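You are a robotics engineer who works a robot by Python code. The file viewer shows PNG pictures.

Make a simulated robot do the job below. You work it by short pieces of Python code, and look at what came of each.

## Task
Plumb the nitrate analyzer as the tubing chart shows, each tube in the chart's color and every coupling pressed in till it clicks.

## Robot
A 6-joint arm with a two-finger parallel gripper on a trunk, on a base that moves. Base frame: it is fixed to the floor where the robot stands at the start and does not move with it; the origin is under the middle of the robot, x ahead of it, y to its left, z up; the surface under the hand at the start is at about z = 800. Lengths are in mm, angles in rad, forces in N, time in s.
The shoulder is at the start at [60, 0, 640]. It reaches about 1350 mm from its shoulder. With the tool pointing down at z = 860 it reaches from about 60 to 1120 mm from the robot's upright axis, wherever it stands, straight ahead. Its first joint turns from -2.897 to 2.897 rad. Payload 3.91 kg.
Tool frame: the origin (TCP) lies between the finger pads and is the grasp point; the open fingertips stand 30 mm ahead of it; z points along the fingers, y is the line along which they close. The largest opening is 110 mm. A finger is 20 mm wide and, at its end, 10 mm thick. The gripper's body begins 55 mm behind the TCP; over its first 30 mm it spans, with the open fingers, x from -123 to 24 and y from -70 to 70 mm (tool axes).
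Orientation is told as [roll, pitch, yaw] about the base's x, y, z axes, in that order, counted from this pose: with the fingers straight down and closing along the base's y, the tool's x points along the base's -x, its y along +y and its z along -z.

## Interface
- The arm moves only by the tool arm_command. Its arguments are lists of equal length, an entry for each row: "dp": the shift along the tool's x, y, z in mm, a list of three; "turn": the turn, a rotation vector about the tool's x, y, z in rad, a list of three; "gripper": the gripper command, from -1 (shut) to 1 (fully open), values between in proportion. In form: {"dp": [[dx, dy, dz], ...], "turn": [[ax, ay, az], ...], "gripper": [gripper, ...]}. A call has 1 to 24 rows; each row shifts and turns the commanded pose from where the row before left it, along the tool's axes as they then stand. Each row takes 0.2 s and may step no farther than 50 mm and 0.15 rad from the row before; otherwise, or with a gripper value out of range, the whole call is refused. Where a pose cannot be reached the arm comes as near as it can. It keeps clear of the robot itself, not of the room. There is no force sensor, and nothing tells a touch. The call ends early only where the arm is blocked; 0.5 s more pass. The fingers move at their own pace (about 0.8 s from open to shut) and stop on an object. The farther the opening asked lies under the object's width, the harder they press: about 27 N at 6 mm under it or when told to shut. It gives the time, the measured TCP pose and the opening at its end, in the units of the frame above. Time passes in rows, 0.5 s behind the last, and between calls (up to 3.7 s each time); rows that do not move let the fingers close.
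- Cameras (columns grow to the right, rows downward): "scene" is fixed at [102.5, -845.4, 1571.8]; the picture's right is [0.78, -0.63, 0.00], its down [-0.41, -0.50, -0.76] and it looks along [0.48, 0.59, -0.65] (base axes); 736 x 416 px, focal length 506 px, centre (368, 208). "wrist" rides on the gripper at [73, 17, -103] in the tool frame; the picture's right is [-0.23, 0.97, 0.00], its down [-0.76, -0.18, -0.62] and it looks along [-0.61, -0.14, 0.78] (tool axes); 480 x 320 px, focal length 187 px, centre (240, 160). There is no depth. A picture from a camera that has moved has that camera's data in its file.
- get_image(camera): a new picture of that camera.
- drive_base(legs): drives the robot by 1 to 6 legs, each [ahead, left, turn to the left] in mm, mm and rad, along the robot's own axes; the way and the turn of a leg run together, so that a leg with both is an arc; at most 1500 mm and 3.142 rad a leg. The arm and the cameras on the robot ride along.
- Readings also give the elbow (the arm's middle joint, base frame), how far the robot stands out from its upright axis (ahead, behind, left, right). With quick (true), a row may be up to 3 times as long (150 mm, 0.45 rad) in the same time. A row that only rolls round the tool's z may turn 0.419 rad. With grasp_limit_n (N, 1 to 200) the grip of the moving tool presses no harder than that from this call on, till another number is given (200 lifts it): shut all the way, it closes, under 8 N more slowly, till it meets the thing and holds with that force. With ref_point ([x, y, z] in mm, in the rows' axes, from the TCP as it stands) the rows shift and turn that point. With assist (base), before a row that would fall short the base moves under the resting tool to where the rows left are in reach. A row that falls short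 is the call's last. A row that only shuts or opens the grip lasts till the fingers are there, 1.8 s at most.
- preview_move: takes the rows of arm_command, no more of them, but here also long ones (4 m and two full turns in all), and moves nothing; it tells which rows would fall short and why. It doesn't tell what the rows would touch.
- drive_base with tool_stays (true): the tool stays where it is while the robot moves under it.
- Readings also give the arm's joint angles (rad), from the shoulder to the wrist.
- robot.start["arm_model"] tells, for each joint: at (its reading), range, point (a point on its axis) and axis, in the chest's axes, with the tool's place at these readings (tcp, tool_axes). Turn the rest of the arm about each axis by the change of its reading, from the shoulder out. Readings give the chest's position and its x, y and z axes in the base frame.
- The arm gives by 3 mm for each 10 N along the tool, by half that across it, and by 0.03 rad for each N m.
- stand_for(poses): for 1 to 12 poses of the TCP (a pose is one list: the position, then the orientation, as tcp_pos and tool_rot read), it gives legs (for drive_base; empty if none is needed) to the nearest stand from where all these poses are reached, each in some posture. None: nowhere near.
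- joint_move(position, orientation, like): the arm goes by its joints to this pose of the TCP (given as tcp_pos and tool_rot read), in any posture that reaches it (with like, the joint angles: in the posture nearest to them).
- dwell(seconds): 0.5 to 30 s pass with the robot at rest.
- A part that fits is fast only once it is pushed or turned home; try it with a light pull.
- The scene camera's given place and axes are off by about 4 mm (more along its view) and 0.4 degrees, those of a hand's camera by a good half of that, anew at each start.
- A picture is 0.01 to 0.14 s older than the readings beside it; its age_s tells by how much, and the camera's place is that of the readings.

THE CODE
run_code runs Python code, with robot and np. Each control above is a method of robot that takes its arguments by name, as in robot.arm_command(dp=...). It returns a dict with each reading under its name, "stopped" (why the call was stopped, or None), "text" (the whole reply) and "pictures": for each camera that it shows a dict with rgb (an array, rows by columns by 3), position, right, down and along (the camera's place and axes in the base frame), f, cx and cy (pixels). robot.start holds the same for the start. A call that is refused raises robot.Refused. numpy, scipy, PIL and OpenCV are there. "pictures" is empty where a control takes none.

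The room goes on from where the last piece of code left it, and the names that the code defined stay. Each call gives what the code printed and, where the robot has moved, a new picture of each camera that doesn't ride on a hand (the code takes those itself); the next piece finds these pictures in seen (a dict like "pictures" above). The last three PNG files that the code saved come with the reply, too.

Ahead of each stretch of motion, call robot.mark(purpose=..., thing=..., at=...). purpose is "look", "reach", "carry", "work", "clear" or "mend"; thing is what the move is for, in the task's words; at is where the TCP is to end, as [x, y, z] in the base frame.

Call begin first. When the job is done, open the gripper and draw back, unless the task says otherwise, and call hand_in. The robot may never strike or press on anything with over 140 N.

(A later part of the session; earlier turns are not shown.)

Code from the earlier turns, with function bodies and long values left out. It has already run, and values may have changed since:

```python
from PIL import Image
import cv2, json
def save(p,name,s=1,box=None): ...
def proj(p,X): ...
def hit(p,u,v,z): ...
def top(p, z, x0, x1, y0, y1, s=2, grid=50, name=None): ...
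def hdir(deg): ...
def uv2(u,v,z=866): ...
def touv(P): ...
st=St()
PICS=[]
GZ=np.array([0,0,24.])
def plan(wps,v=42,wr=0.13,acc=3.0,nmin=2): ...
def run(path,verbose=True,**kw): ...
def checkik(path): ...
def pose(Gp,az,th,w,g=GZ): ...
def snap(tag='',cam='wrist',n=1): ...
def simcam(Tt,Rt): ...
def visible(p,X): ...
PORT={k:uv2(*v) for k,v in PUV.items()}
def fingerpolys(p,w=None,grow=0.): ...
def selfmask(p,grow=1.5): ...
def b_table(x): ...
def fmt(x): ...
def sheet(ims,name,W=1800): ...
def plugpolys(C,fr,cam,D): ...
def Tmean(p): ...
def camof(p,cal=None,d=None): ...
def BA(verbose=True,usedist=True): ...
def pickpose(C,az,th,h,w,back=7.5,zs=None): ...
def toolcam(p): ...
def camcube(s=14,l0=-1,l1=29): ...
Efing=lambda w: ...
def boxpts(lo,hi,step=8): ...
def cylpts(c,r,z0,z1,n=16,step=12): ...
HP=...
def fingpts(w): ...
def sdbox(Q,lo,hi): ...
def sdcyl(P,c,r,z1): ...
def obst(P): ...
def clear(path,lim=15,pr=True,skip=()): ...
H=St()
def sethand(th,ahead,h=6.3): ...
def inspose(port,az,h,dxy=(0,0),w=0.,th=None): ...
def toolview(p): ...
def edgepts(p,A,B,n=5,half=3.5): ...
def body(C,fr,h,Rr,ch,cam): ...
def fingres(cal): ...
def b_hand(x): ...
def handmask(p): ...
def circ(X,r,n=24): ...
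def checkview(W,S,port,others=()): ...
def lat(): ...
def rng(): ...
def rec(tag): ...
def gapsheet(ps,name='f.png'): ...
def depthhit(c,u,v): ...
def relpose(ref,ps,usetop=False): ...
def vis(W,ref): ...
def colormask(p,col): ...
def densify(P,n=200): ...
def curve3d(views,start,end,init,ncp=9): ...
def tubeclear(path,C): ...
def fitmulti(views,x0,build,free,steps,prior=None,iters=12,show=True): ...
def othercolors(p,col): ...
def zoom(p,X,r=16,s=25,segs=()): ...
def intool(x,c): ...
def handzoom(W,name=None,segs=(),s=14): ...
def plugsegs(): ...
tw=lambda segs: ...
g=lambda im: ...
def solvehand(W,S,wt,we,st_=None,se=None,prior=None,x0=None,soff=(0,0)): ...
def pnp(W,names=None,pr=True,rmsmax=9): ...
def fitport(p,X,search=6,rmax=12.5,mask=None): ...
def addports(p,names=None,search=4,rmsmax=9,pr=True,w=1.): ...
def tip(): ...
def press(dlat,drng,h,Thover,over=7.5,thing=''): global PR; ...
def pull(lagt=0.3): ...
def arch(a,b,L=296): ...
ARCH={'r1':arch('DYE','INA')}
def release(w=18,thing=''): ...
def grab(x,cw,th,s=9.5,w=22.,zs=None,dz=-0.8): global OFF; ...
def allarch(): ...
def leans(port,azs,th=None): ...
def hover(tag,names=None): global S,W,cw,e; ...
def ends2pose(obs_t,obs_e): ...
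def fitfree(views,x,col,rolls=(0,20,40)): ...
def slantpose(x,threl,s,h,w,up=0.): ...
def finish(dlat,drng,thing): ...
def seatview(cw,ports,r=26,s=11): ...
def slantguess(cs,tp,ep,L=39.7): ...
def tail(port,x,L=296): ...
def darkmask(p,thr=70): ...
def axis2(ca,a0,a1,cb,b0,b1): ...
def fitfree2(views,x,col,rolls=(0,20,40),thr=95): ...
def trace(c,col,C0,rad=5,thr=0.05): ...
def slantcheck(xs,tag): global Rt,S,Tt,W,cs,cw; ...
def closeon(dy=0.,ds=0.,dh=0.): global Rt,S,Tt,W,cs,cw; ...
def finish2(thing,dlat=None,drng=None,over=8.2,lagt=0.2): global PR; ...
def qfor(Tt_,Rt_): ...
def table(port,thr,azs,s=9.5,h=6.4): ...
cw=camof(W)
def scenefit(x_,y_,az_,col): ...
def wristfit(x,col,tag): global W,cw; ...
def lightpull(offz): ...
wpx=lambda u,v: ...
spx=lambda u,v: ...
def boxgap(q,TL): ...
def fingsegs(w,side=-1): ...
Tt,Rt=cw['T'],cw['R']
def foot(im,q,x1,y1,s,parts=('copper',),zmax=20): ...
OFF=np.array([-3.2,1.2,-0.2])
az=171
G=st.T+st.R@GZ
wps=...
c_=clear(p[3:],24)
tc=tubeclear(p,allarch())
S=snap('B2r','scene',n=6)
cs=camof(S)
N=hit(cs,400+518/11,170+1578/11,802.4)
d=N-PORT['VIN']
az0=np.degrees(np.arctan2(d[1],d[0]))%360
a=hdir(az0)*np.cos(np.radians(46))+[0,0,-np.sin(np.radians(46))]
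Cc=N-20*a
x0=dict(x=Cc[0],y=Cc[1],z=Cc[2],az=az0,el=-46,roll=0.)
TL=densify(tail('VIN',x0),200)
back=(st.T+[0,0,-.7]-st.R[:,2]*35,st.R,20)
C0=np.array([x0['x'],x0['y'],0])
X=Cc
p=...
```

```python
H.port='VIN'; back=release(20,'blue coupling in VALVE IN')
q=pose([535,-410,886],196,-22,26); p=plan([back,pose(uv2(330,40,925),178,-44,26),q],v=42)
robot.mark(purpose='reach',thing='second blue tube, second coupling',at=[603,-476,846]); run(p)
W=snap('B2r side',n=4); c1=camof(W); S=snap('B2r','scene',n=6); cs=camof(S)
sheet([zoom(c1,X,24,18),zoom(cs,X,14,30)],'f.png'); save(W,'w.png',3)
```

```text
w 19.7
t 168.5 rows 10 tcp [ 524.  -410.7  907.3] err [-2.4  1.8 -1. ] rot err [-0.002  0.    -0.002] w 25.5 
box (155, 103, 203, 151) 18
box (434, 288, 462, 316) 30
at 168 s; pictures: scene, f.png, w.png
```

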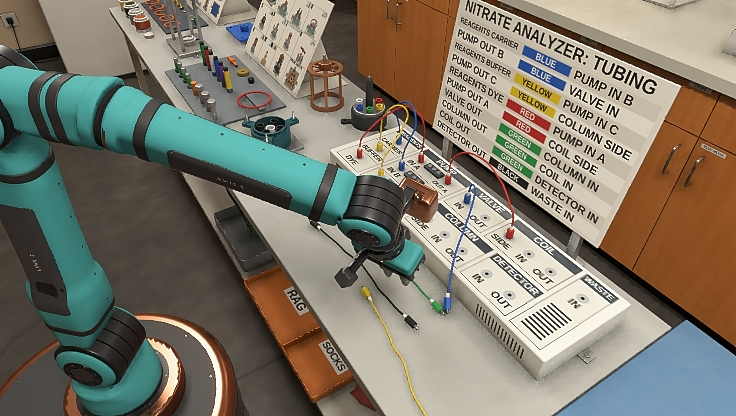

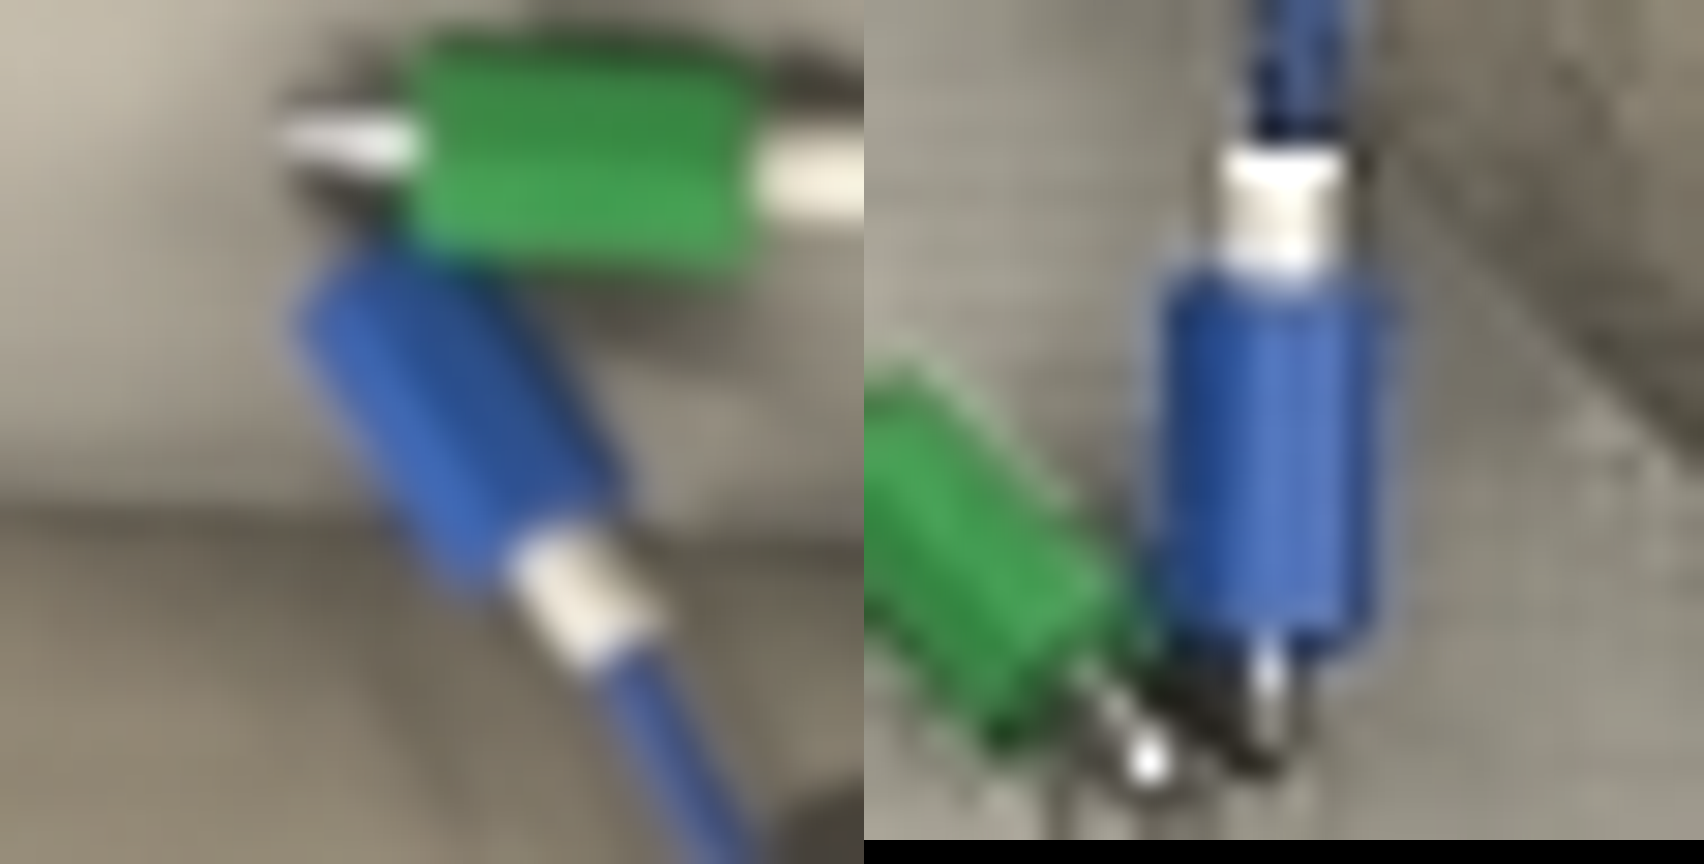

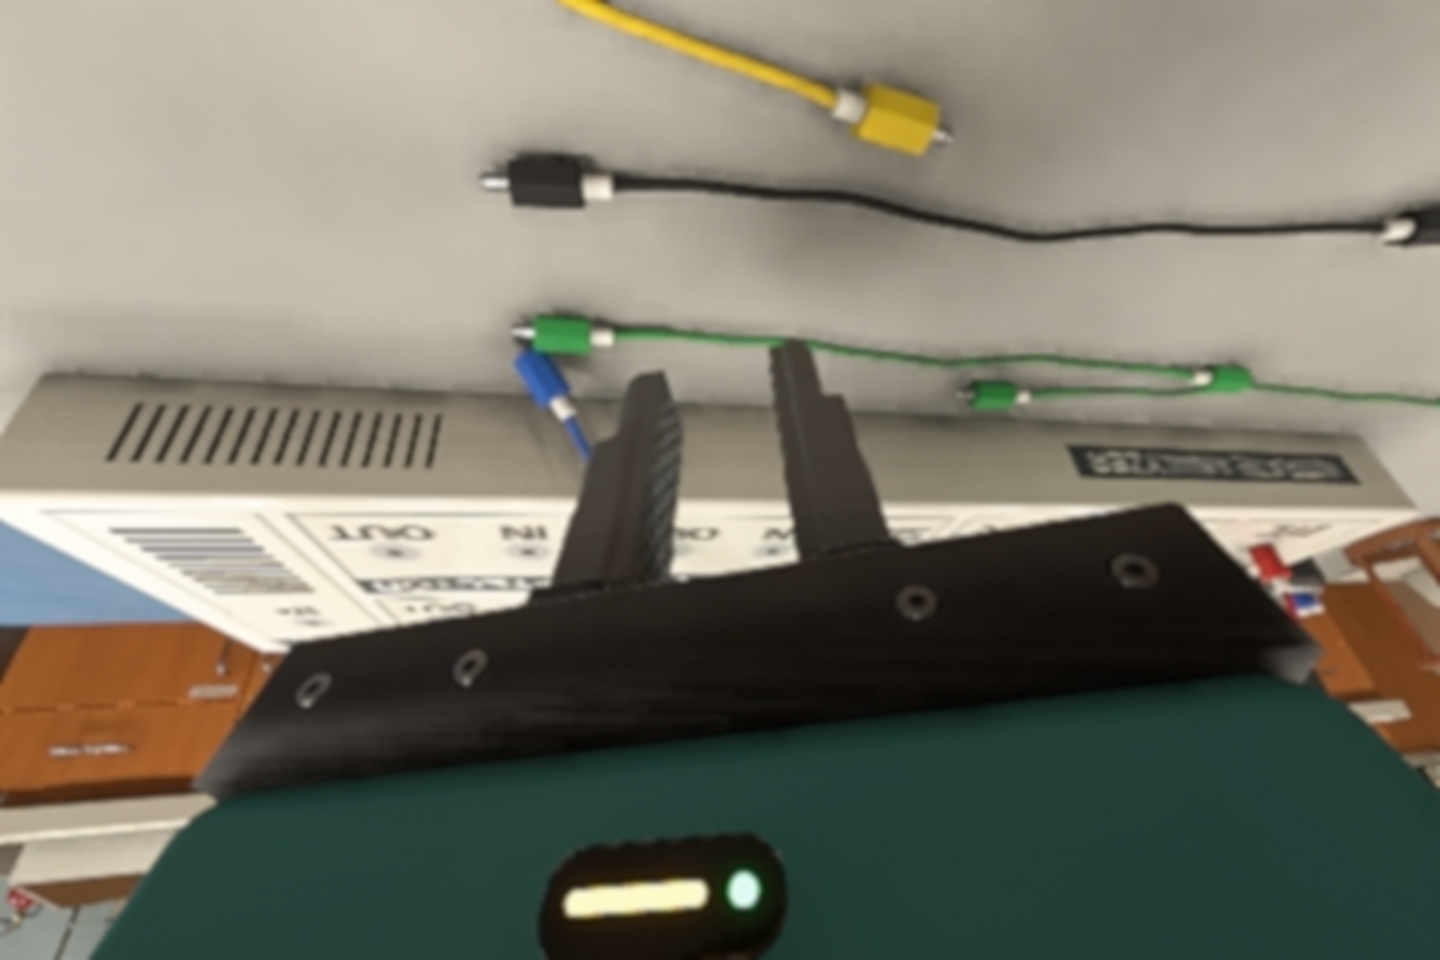

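```python
wpx=lambda u,v:(155+u/18,103+v/18); spx=lambda u,v:(434+(u-864)/30,288+v/30)
x=ends2pose([(c1,*wpx(305,165)),(cs,*spx(1262,765))],[(c1,*wpx(622,650)),(cs,*spx(1288,160))])
print(axis2(c1,wpx(360,275),wpx(622,650),cs,spx(1262,700),spx(1288,160)))
xs=fitfree2([c1,cs],x,'blue',thr=60)
xg=fitmulti([(c1,.85,3,selfmask(c1)|othercolors(c1,'green'),1),(cs,.4,2,othercolors(cs,'green'),1)],dict(x=588,y=-462,z=806.2,az=263),b_table,['x','y','az'],[.3,.3,1.5]); print('G1r',fmt(xg))
def plugdist(q,xg,w):
    Cg,fr,_=b_table(xg); Q=q[0]+OFF+fingpts(w)@q[1].T-Cg; s_=Q@fr[0]; r_=np.linalg.norm(Q-np.outer(s_,fr[0]),axis=1)
    return np.min(np.hypot(np.maximum(np.abs(s_)-11,0),np.maximum(r_-7.4,0))).round(1)
TL=densify(tail('VIN',xs),200)
for thr in (26,30,33):
    for w in (20,24):
        q=slantpose(xs,thr,11,6,w); print(thr,w,'green',plugdist(q,xg,w),boxgap(q,TL),clear([q],15,pr=False))
```

```text
ends [ 595.1 -482.3  800.7] [ 613.3 -462.9  828.4] len 38.4 [[0.0, 0.1], [-0.1, 0.0], [-0.3, -0.5], [0.0, -0.4]] {'x': 604.24, 'y': -472.54, 'z': 814.67, 'az': 226.76, 'el': -46.1, 'roll': 0.0}
(np.float64(226.07644653068635), np.float64(-43.01908261548776))
{'x': 604.61, 'y': -472.19, 'z': 814.89, 'az': 229.94, 'el': -51.76, 'roll': -0.18, 'rms': [14.25, 23.4], 'sd': [0.25, 0.11, 0.19, 1.17, 0.77, 2.88]}
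{'x': 605.69, 'y': -472.6, 'z': 814.18, 'az': 230.89, 'el': -51.21, 'roll': 23.9, 'rms': [13.78, 26.41], 'sd': [0.24, 0.12, 0.21, 1.34, 0.9, 2.48]}
{'x': 604.31, 'y': -472.18, 'z': 814.96, 'az': 228.42, 'el': -50.66, 'roll': 55.74, 'rms': [14.45, 23.32], 'sd': [0.24, 0.11, 0.2, 1.08, 0.71, 2.6]}
G1r {'x': 589.6, 'y': -461.73, 'z': 806.2, 'az': 262.22, 'rms': [16.86, 26.34], 'sd': [0.1, 0.1, 0.38]}
26 20 green 0.0 [-126.9  -14.9   -9. ] [(2.2, ('fingers', 'analyzer'), 0), (10.5, ('fingers', 'table'), 0)]
26 24 green 0.0 [-126.9  -14.9   -9. ] [(0.5, ('fingers', 'analyzer'), 0), (10.5, ('fingers', 'table'), 0)]
30 20 green 0.0 [-126.8  -15.6  -17.5] [(2.2, ('fingers', 'analyzer'), 0), (11.8, ('fingers', 'table'), 0)]
30 24 green 0.0 [-126.8  -15.6  -17.5] [(0.5, ('fingers', 'analyzer'), 0), (11.8, ('fingers', 'table'), 0)]
33 20 green 0.0 [-127.   -16.3  -24.1] [(1.7, ('fingers', 'analyzer'), 0), (12.7, ('fingers', 'table'), 0)]
33 24 green 0.0 [-127.   -16.3  -24.1] [(-0.0, ('fingers', 'analyzer'), 0), (12.7, ('fingers', 'table'), 0)]
at 168 s; pictures: f.png
```

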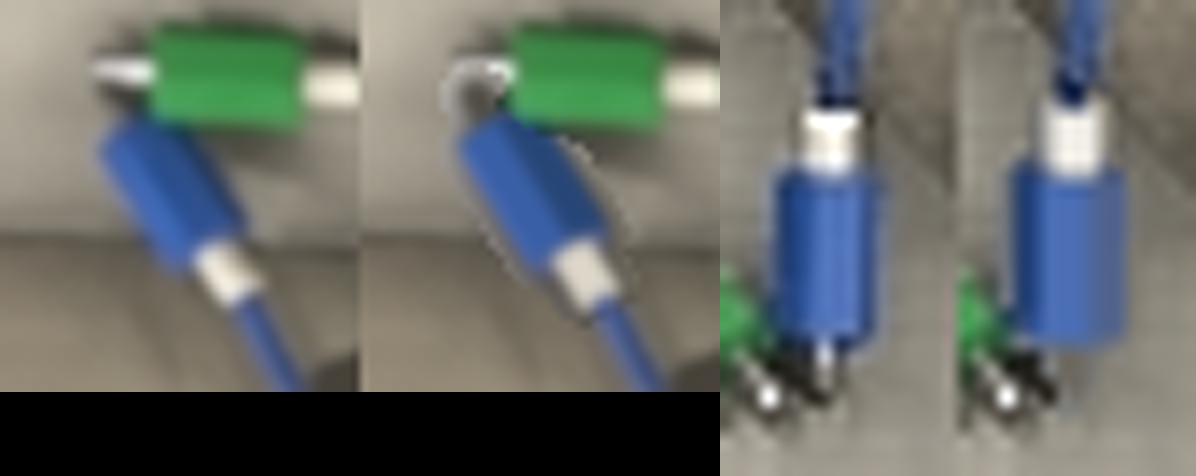

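```python
xs=dict(x=604.4,y=-472.3,z=815.0,az=228.,el=-48.5,roll=0.); OFF=np.array([-1.6,1.2,-0.8])
qb=slantpose(xs,32,13.5,6.3,20); qa=slantpose(xs,32,13.5,6.3,20,up=42); qm=slantpose(xs,32,13.5,6.3,20,up=20)
print('green',plugdist(qb,xg,20))
p=plan([(qa[0]+hdir(138)*8+[0,0,4],qa[1],20),qm,qb],v=22,wr=0.1); checkik(p); c_=clear(p,12); tcs=[tubeclear([k],TL[:-25])[0] for k in p]; print(tcs)
if min(tcs[:-3])>5 and c_[0][0]>0:
    run(p); slantcheck(xs,'B2r at')
```

```text
green 1.7
rows 11 max joint step 0.08 min j5 1.11 ok [ 0.8   0.26  1.68  0.3   1.23 -1.75]
clear [(1.9, ('fingers', 'analyzer'), 10)]
[84.7, 79.3, 71.3, 63.5, 56.4, 49.8, 42.9, 33.8, 35.1, 28.5, 23.2]
t 171.0 rows 11 tcp [ 601.2 -475.1  848.8] err [-1.8  1.7  1.1] rot err [ 0.001  0.001 -0.   ] w 19.6 
box (433, 287, 461, 315) 30
{'s': 15.42, 'h': 5.64, 'y': -0.66, 'th': 32.0, 'yaw': -0.09}
at 171 s; pictures: scene, f.png
```

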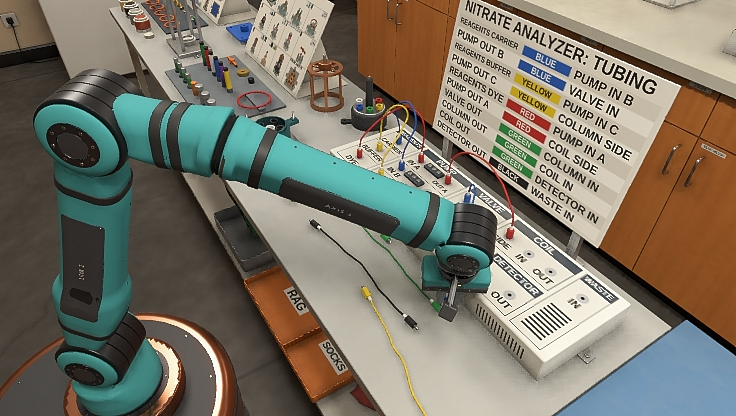

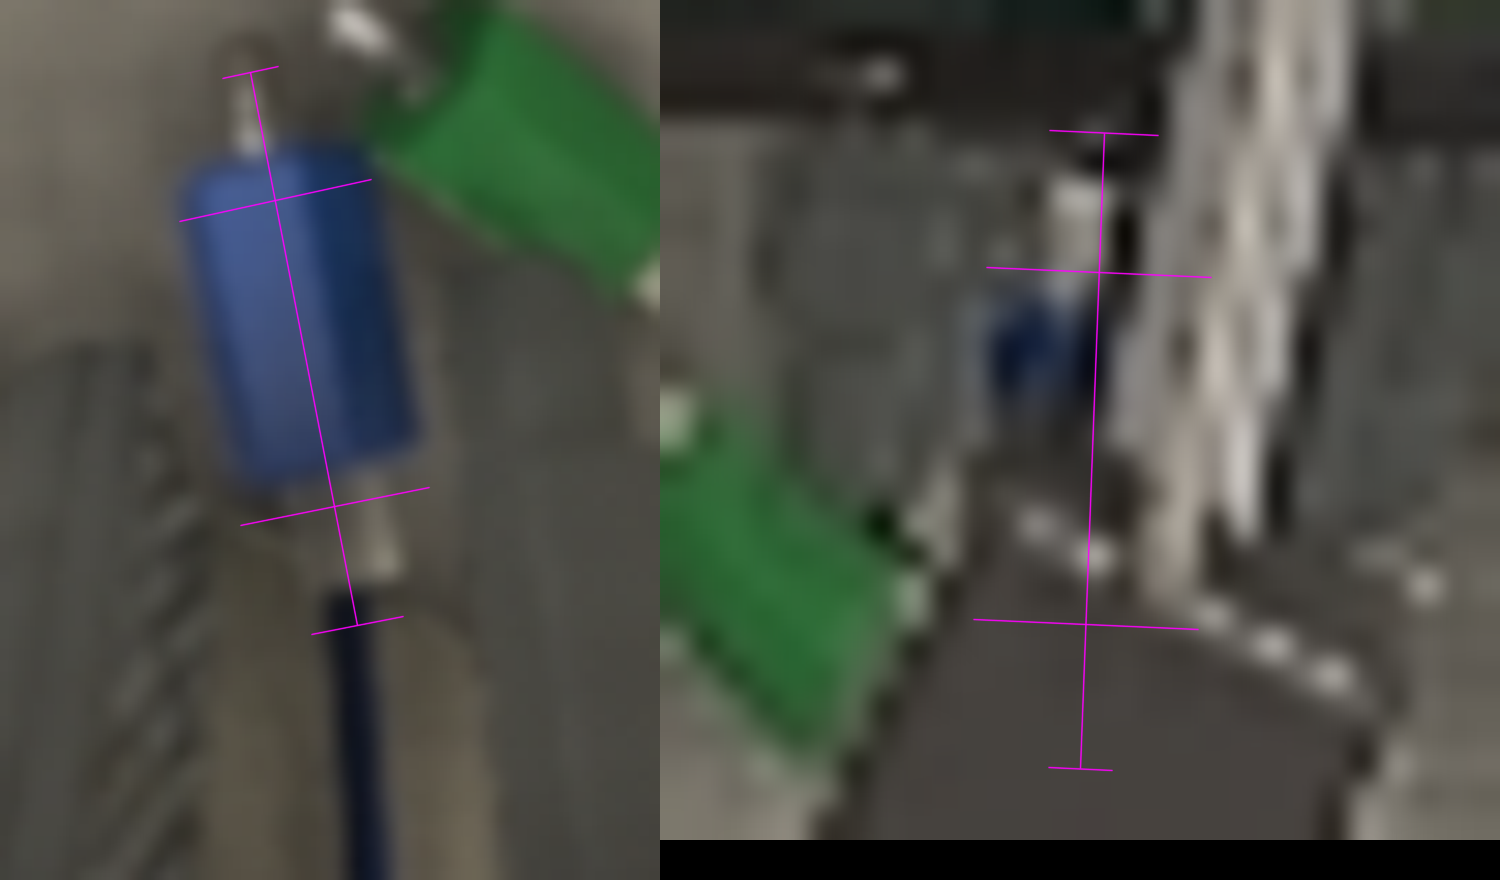

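```python
def closeon(dy=0.,ds=0.,dh=0.):
    global W,S,cs,cw,Tt,Rt
    T1=st.T+st.R@(np.array([0,dy,0])+ds*H.a-dh*H.dn); pre=[(T1,st.R,st.w)] if np.hypot(ds,dh)>0.8 else []
    run(pre+[(T1,st.R,0.),(T1,st.R,0.)],verbose=False); W=snap('closed',n=4); S=snap('closed','scene',n=4); cs=camof(S); cw=camof(W); Tt,Rt=cw['T'],cw['R']; print('width',W['w'])
    sheet([handzoom(W,None,plugsegs(),11),zoom(cs,Tt+Rt@H.c,14,30,tw(plugsegs()))],'f.png')
sethand(32,13.0,6.3); closeon(dy=0.,ds=3.3,dh=-0.7); print(intool(xs,cw))
```

```text
width 13.6
box (433, 288, 461, 316) 30
{'s': np.float64(13.881429425448435), 'h': np.float64(5.6428758498652964), 'y': np.float64(-0.9206583705813927), 'th': np.float64(31.655276041949715), 'yaw': np.float64(-0.04457146169675044)}
at 172 s; pictures: scene, f.png
```

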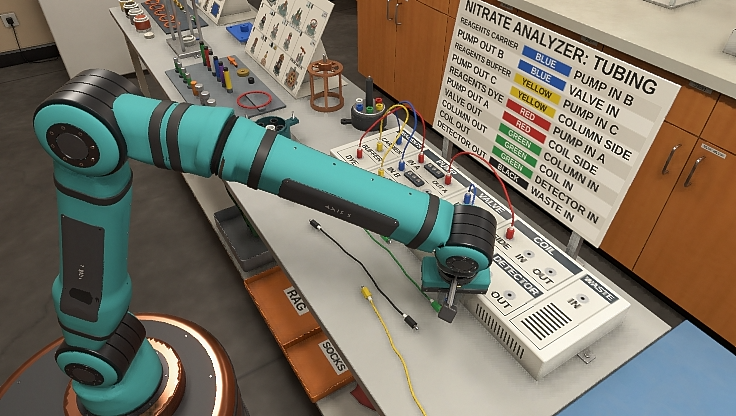

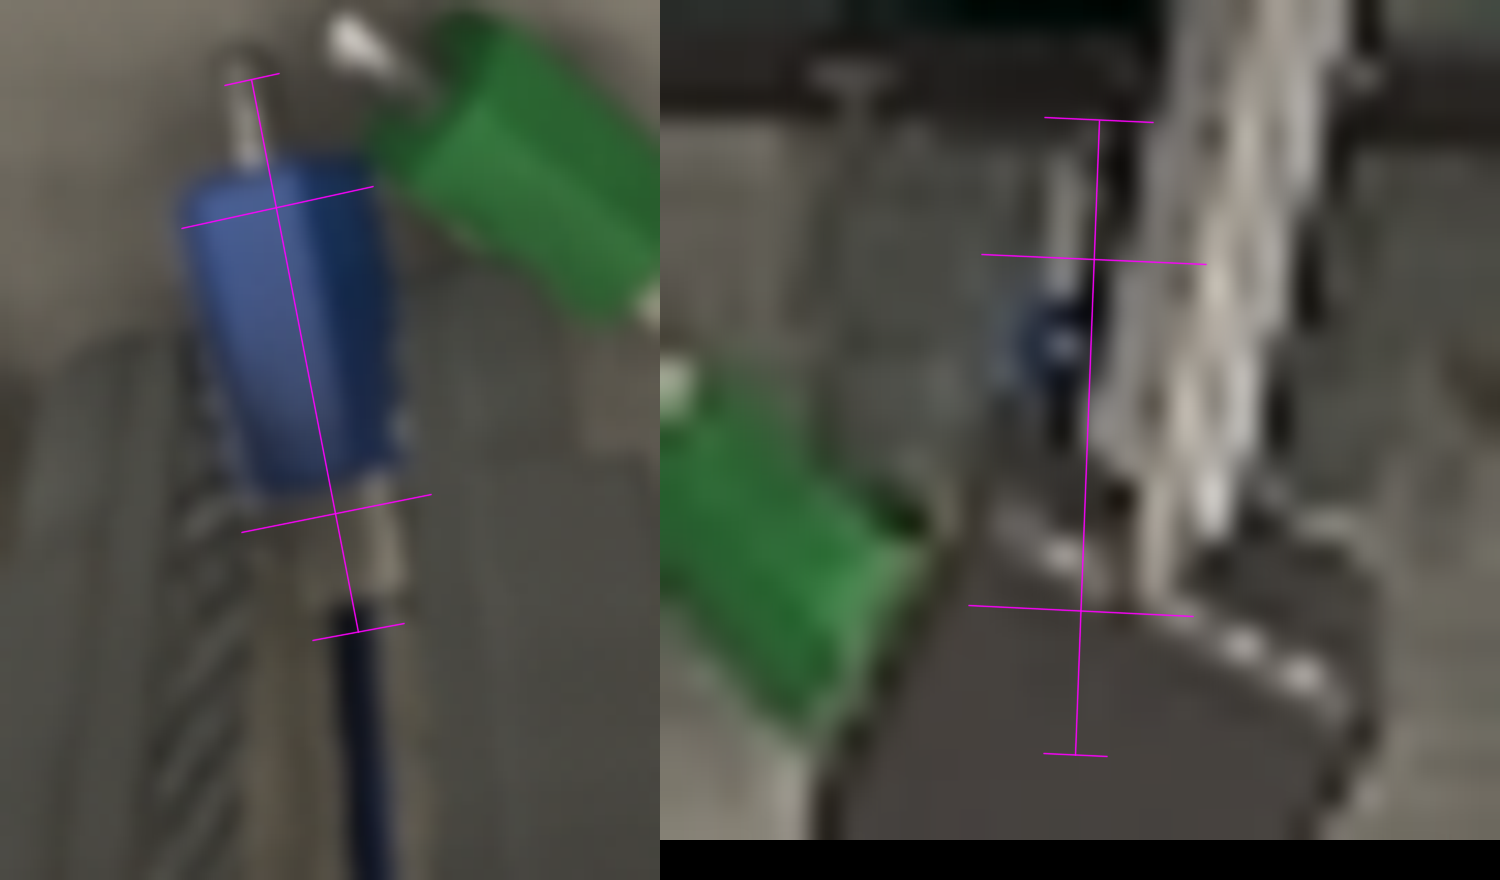

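```python
sethand(32,15.0,6.0); H.y=.5; H.port='OUTB'; OFF=np.array([-3.2,2.2,-0.4]); az=172
G=st.T+st.R@GZ
wps=[pose(G+[-12,-5,55],226,-18,0),pose(uv2(405,-45,922),206,-35,0),pose(uv2(285,25,925),181,-51,0),inspose('OUTB',az,26,dxy=(-4,-2)),inspose('OUTB',az,11)]
p=plan(wps,v=34); checkik(p); c_=clear(p[3:],24); tc=tubeclear(p,allarch()); print(tc)
print('collar to VIN',[int(np.linalg.norm(k[0]+k[1]@(H.c-20*H.a)-PORT['VIN']-[0,0,31])) for k in p])
if tc[0]>12 and all(c[0]>8 for c in c_):
    robot.mark(purpose='carry',thing='blue tube to PUMP OUT B',at=p[-1][0].round().tolist()); run(p); hover('OUTB')
```

```text
rows 15 max joint step 0.15 min j5 0.25 ok [ 0.41  0.01  2.04  1.17  0.25 -1.3 ]
clear [(18.6, ('fingers', 'blocks'), 11)]
(47.2, 'body', 14)
collar to VIN [247, 249, 251, 238, 226, 216, 207, 191, 173, 155, 136, 115, 98, 91, 89]
t 175.5 rows 15 tcp [ 742.5 -243.5  913.8] err [-1.   1.2 -0. ] rot err [0.001 0.004 0.001] w 13.6 
pnp ['OUTB', 'OUTC', 'VOUT', 'CSIDE'] [-0.8  0.4  0.  -0.3 -0.8 -1.2] res [ 0.02  0.18  0.02 -0.14 -0.04 -0.01 -0.01  0.05]
lat 0.17 rng 1.23 z 11.51 off [-1.8  2.2  0.2]
tip-port [ 1.24 -0.   11.51] axis [-0.003  0.001 -1.   ]
at 175 s; pictures: scene, f.png
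```

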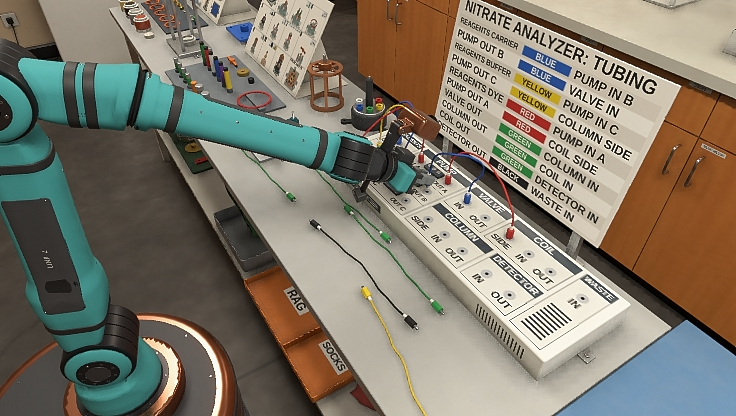

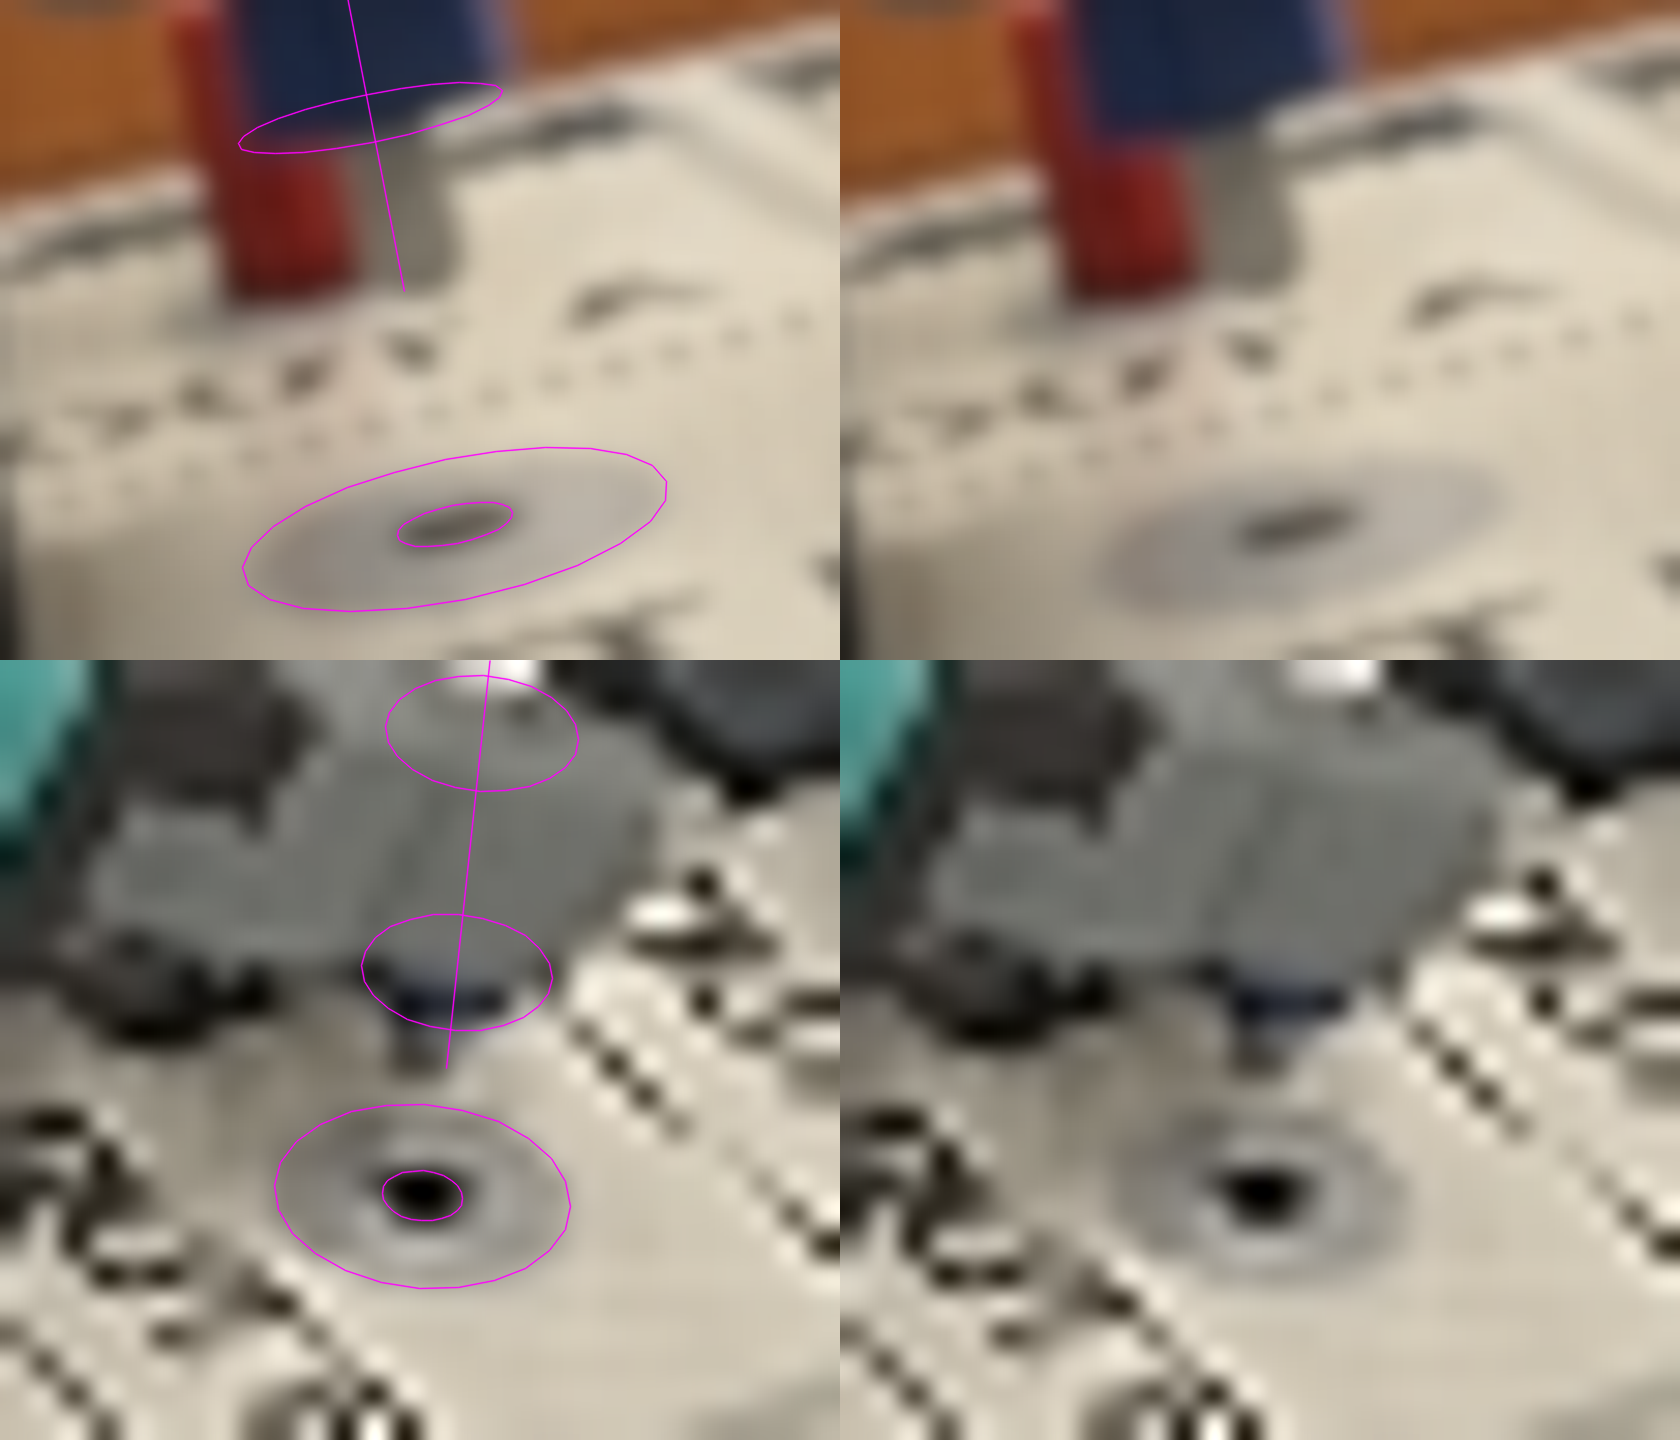

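```python
S=snap('OUTB','scene',n=12); cs=camof(S); Tt,Rt=cw['T'],cw['R']; ims=[]
for th_,s_,h_ in [(32,15,6.0),(28,15.4,5.8)]:
    sethand(th_,s_,h_); t_=Tt+Rt@tip(); a_=Rt@H.a
    ims.append(zoom(cs,PORT['OUTB']+[0,0,35],15,28,[(t_,t_-a_*60)]+circ(t_,2.4)+circ(t_-a_*39.7,3.4)+circ(t_-a_*9,7.3)))
ims.append(zoom(cs,PORT['OUTB']+[0,0,35],15,28)); sheet([g(i) for i in ims],'f.png',1700)
Image.fromarray(g(handzoom(W,None,plugsegs(),13))).save('w.png')
```

```text
box (413, 164, 443, 194) 28
box (413, 164, 443, 194) 28
box (413, 164, 443, 194) 28
at 175 s; pictures: f.png, w.png
```

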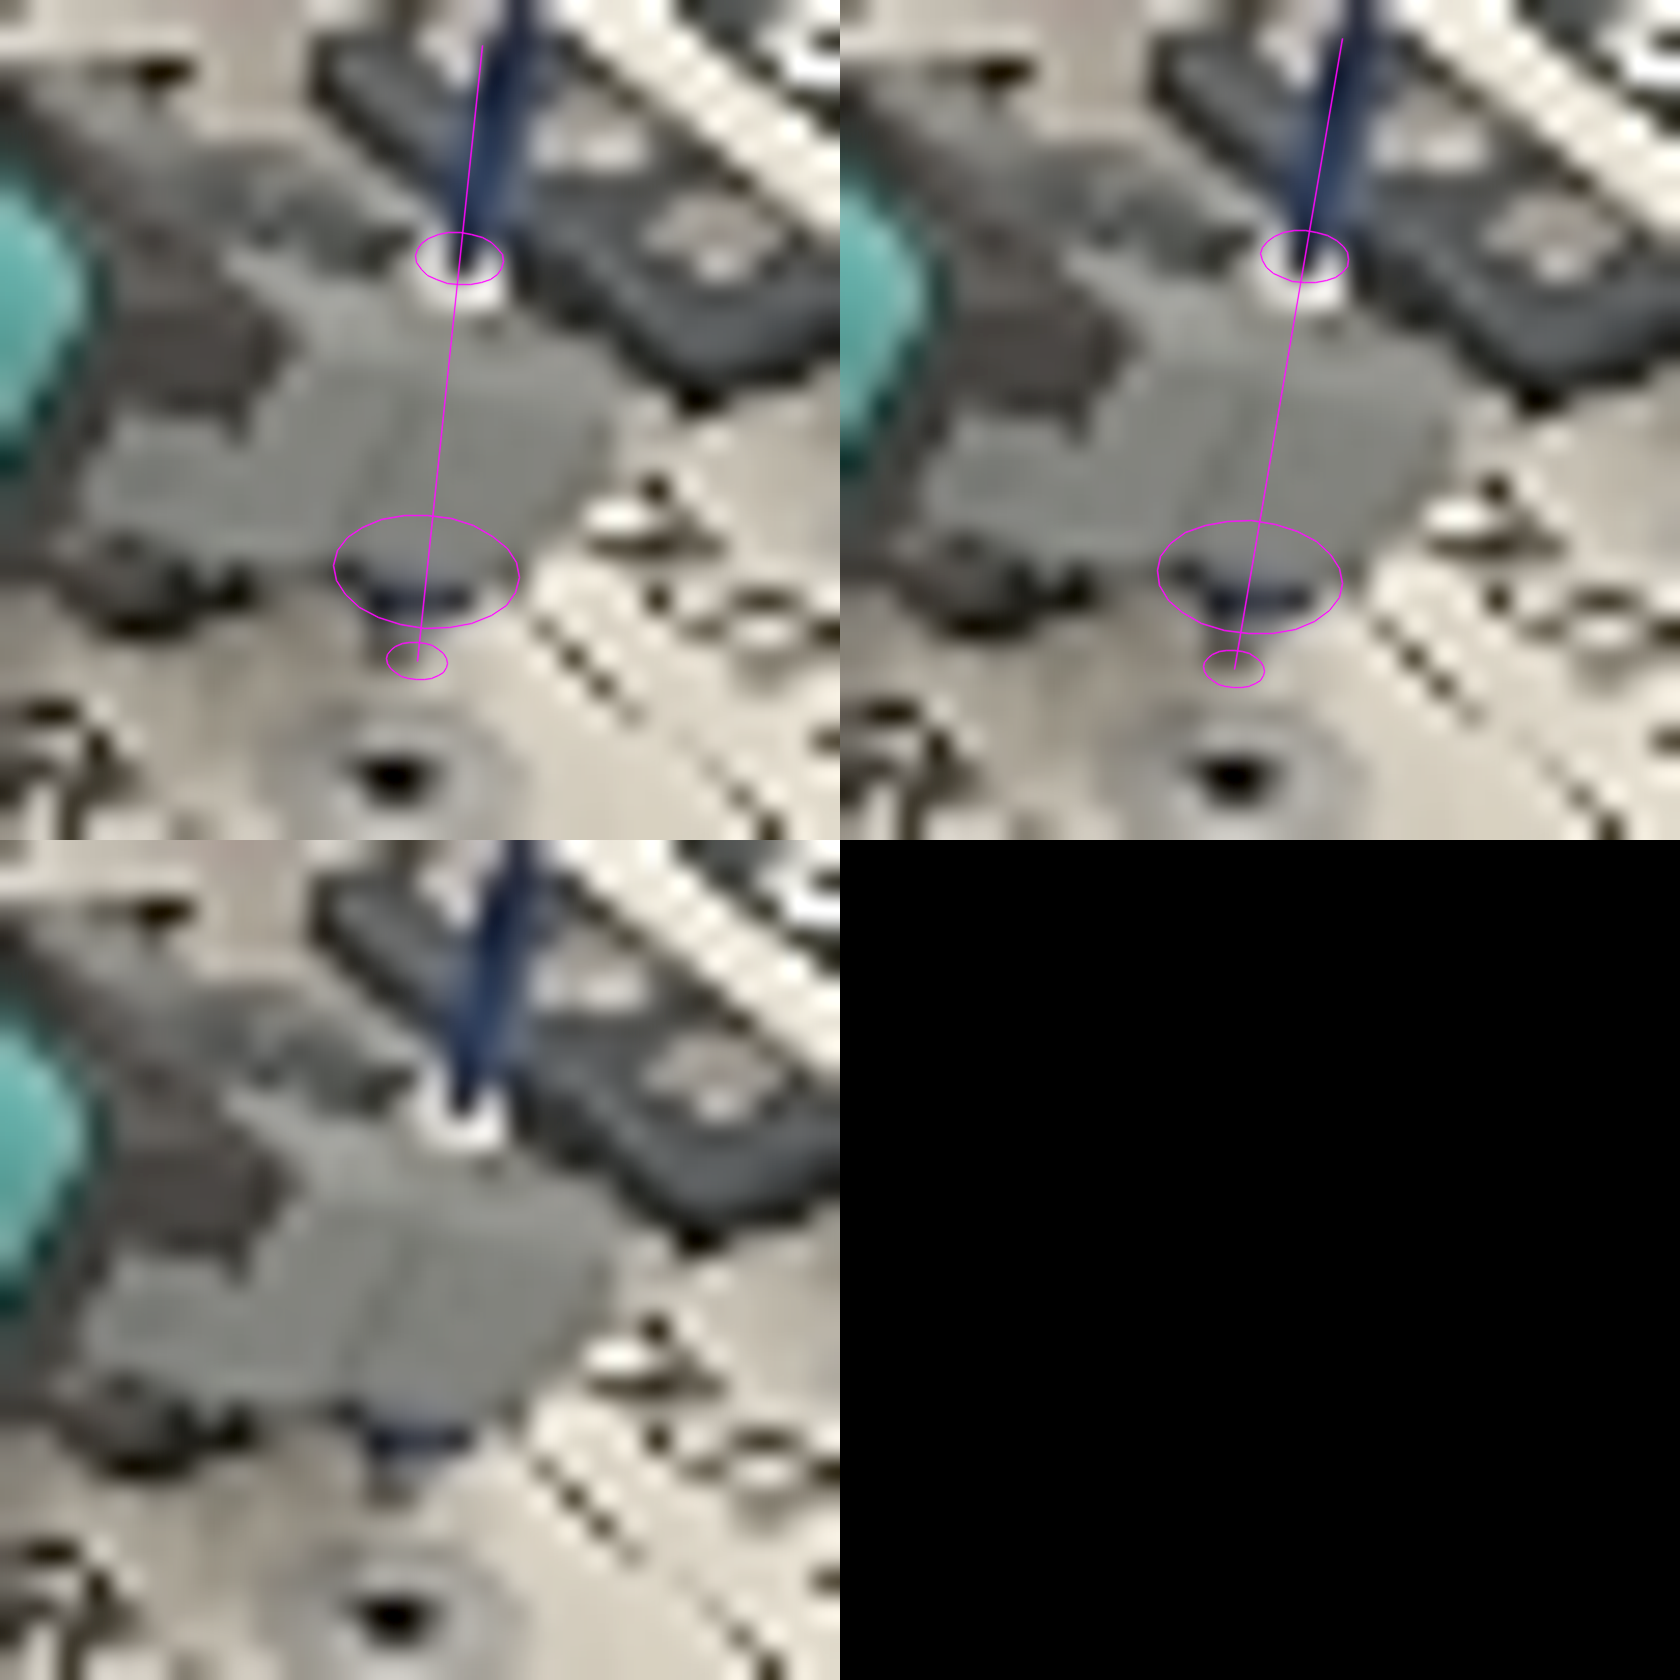

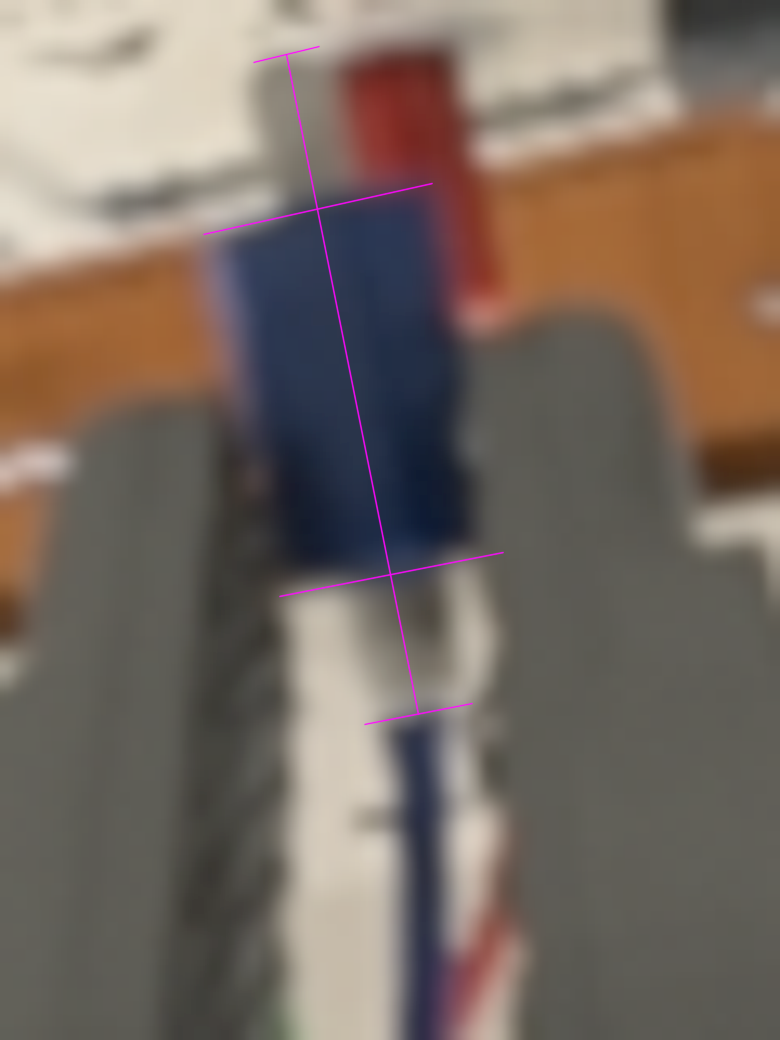

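```python
sethand(28.5,15.3,5.8); H.y=.7
finish2('blue coupling in PUMP OUT B',lagt=0.8)
```

```text
e lat 0.37 rng -0.72 h 11.64 -> -0.37 0.97 az 172.0
press cmd z 883.8 lag 7.41 lat 1.21 rng -2.02 pitch -0.0106 tip [ 0.83 -0.63 -9.34] w 13.6
pull cmd z 891.0 lag 0.55 lat 2.01 rng -1.62 pitch 0.0034 tip [ 0.77  0.19 -9.32] w 13.5
at 178 s; pictures: scene, f.png
```

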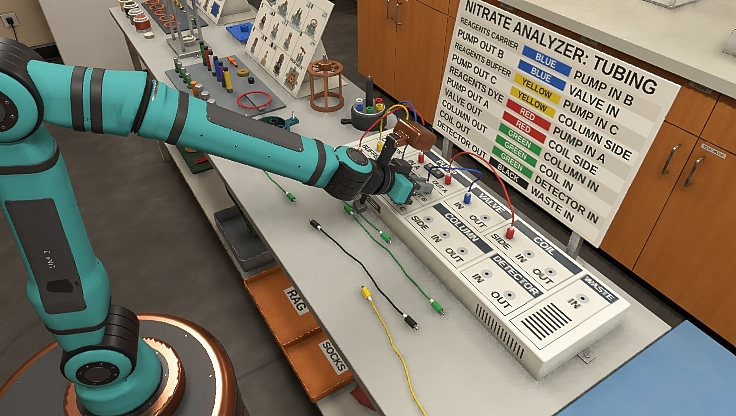

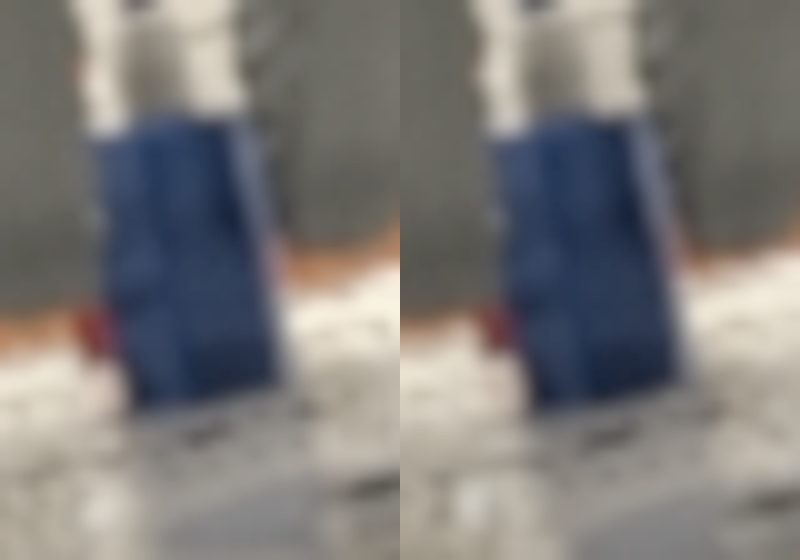

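```python
ARCH['b2']=arch('OUTB','VIN')
Sg=[p_ for p_ in PICS if p_['tag']=='R2l at' and p_['cam']=='scene'][-1]
Sg=[p_ for p_ in PICS if p_['tag']=='BUFFER' and p_['cam']=='scene'][-1]; cg=camof(Sg)
x=fitmulti([(cg,.4,3,np.zeros((416,736),bool),1)],dict(x=626,y=-132,z=806.2,az=80),b_table,['x','y','az'],[.3,.3,1.5]); print(fmt(x),touv(np.array([x['x'],x['y'],0])))
im=top(cg,804,500,720,-500,120,s=2.9,grid=50)
OFF=np.array([-1.6,1.2,1.0])
for th_,da in [(31.5,0),(30.5,0),(31,-4)]:
    q=pickpose([x['x'],x['y']],x['az']+da,th_,0,20,13); print(th_,da,clear([q],20,pr=False),'box to G2r',np.min(np.linalg.norm(q[0]+OFF+HP['copper']@q[1].T-[634,-255,806.4],axis=1)).round())
q=pickpose([x['x'],x['y']],x['az'],31,0,20,13); foot(im,q,720,120,2.9)
for P_ in q[0]+OFF+fingpts(20)@q[1].T:
    if P_[2]<808: cv2.circle(im,(int((120-P_[1])*2.9),int((720-P_[0])*2.9)),1,(255,0,0),-1)
Image.fromarray(im).save('s.png')
```

```text
{'x': 628.42, 'y': -134.34, 'z': 806.2, 'az': 78.67, 'rms': [26.86], 'sd': [0.6, 0.41, 2.17]} [155.545 -43.118]
31.5 0 [(0.0, ('fingers', 'table'), 0), (5.2, ('body', 'analyzer'), 0), (6.9, ('copper', 'table'), 0), (16.6, ('copper', 'analyzer'), 0), (18.8, ('fingers', 'analyzer'), 0)] box to G2r 21.0
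30.5 0 [(0.0, ('fingers', 'table'), 0), (6.1, ('body', 'analyzer'), 0), (9.3, ('copper', 'table'), 0), (16.6, ('copper', 'analyzer'), 0), (18.7, ('fingers', 'analyzer'), 0)] box to G2r 22.0
31 -4 [(0.0, ('fingers', 'table'), 0), (5.7, ('body', 'analyzer'), 0), (8.1, ('copper', 'table'), 0), (19.4, ('fingers', 'analyzer'), 0)] box to G2r 27.0
at 178 s; pictures: s.png
```

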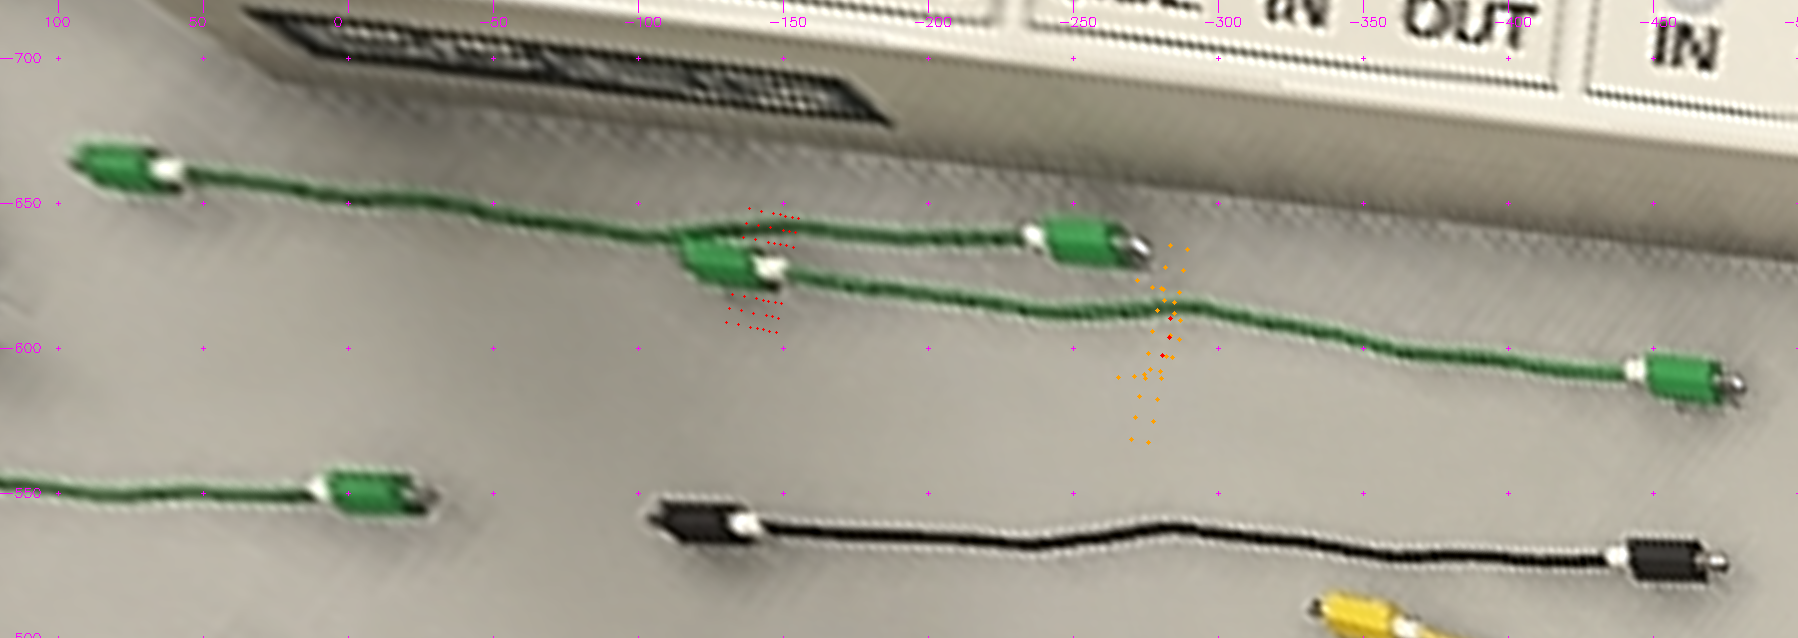

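```python
C=np.array([x['x'],x['y']]); az=79.5
back=(st.T+[0,0,-.7]-st.R[:,2]*35,st.R,17.5)
wps=[back,pose(uv2(240,5,930),165,-42,20),pose(uv2(200,-75,915),120,0,20),pickpose(C+[-6,0],az+5,27,62,20,24),pickpose(C,az,33,30,20,8.5)]
p=plan(wps,v=44,wr=0.135); checkik(p); c_=clear(p[2:],25); tc=[tubeclear([k],allarch())[0] for k in p]; print(tc)
if min(tc[3:])>10 and all(c[0]>8 for c in c_):
    H.port='OUTB'; back=release(17.5,'blue coupling in PUMP OUT B'); p=plan([back]+wps[1:],v=44,wr=0.135)
    robot.mark(purpose='reach',thing='first green tube, first coupling',at=pickpose(C,az,33,3.4,20,8.5)[0].round().tolist()); run(p); x=wristfit(x,'green','G1l')
```

```text
rows 21 max joint step 0.68 min j5 0.24 ok [0.45 0.08 1.94 0.57 1.33 1.11]
clear [(14.4, ('copper', 'analyzer'), 17), (18.4, ('fingers', 'analyzer'), 18)]
[7.9, 28.4, 58.1, 77.2, 79.6, 83.0, 88.0, 91.4, 91.0, 88.0, 86.5, 87.6, 86.2, 82.7, 78.2, 71.8, 65.6, 61.5, 58.4, 53.5, 51.4]
w 17.2
t 184.5 rows 21 tcp [ 625.2 -150.9  860.6] err [-1.8  0.8  1. ] rot err [-0.004  0.003 -0.004] w 20.4 
wrist {'x': 627.26, 'y': -134.62, 'z': 806.2, 'az': 82.91, 'rms': [9.3], 'sd': [0.09, 0.07, 0.33]}
at 185 s; pictures: scene, f.png
```

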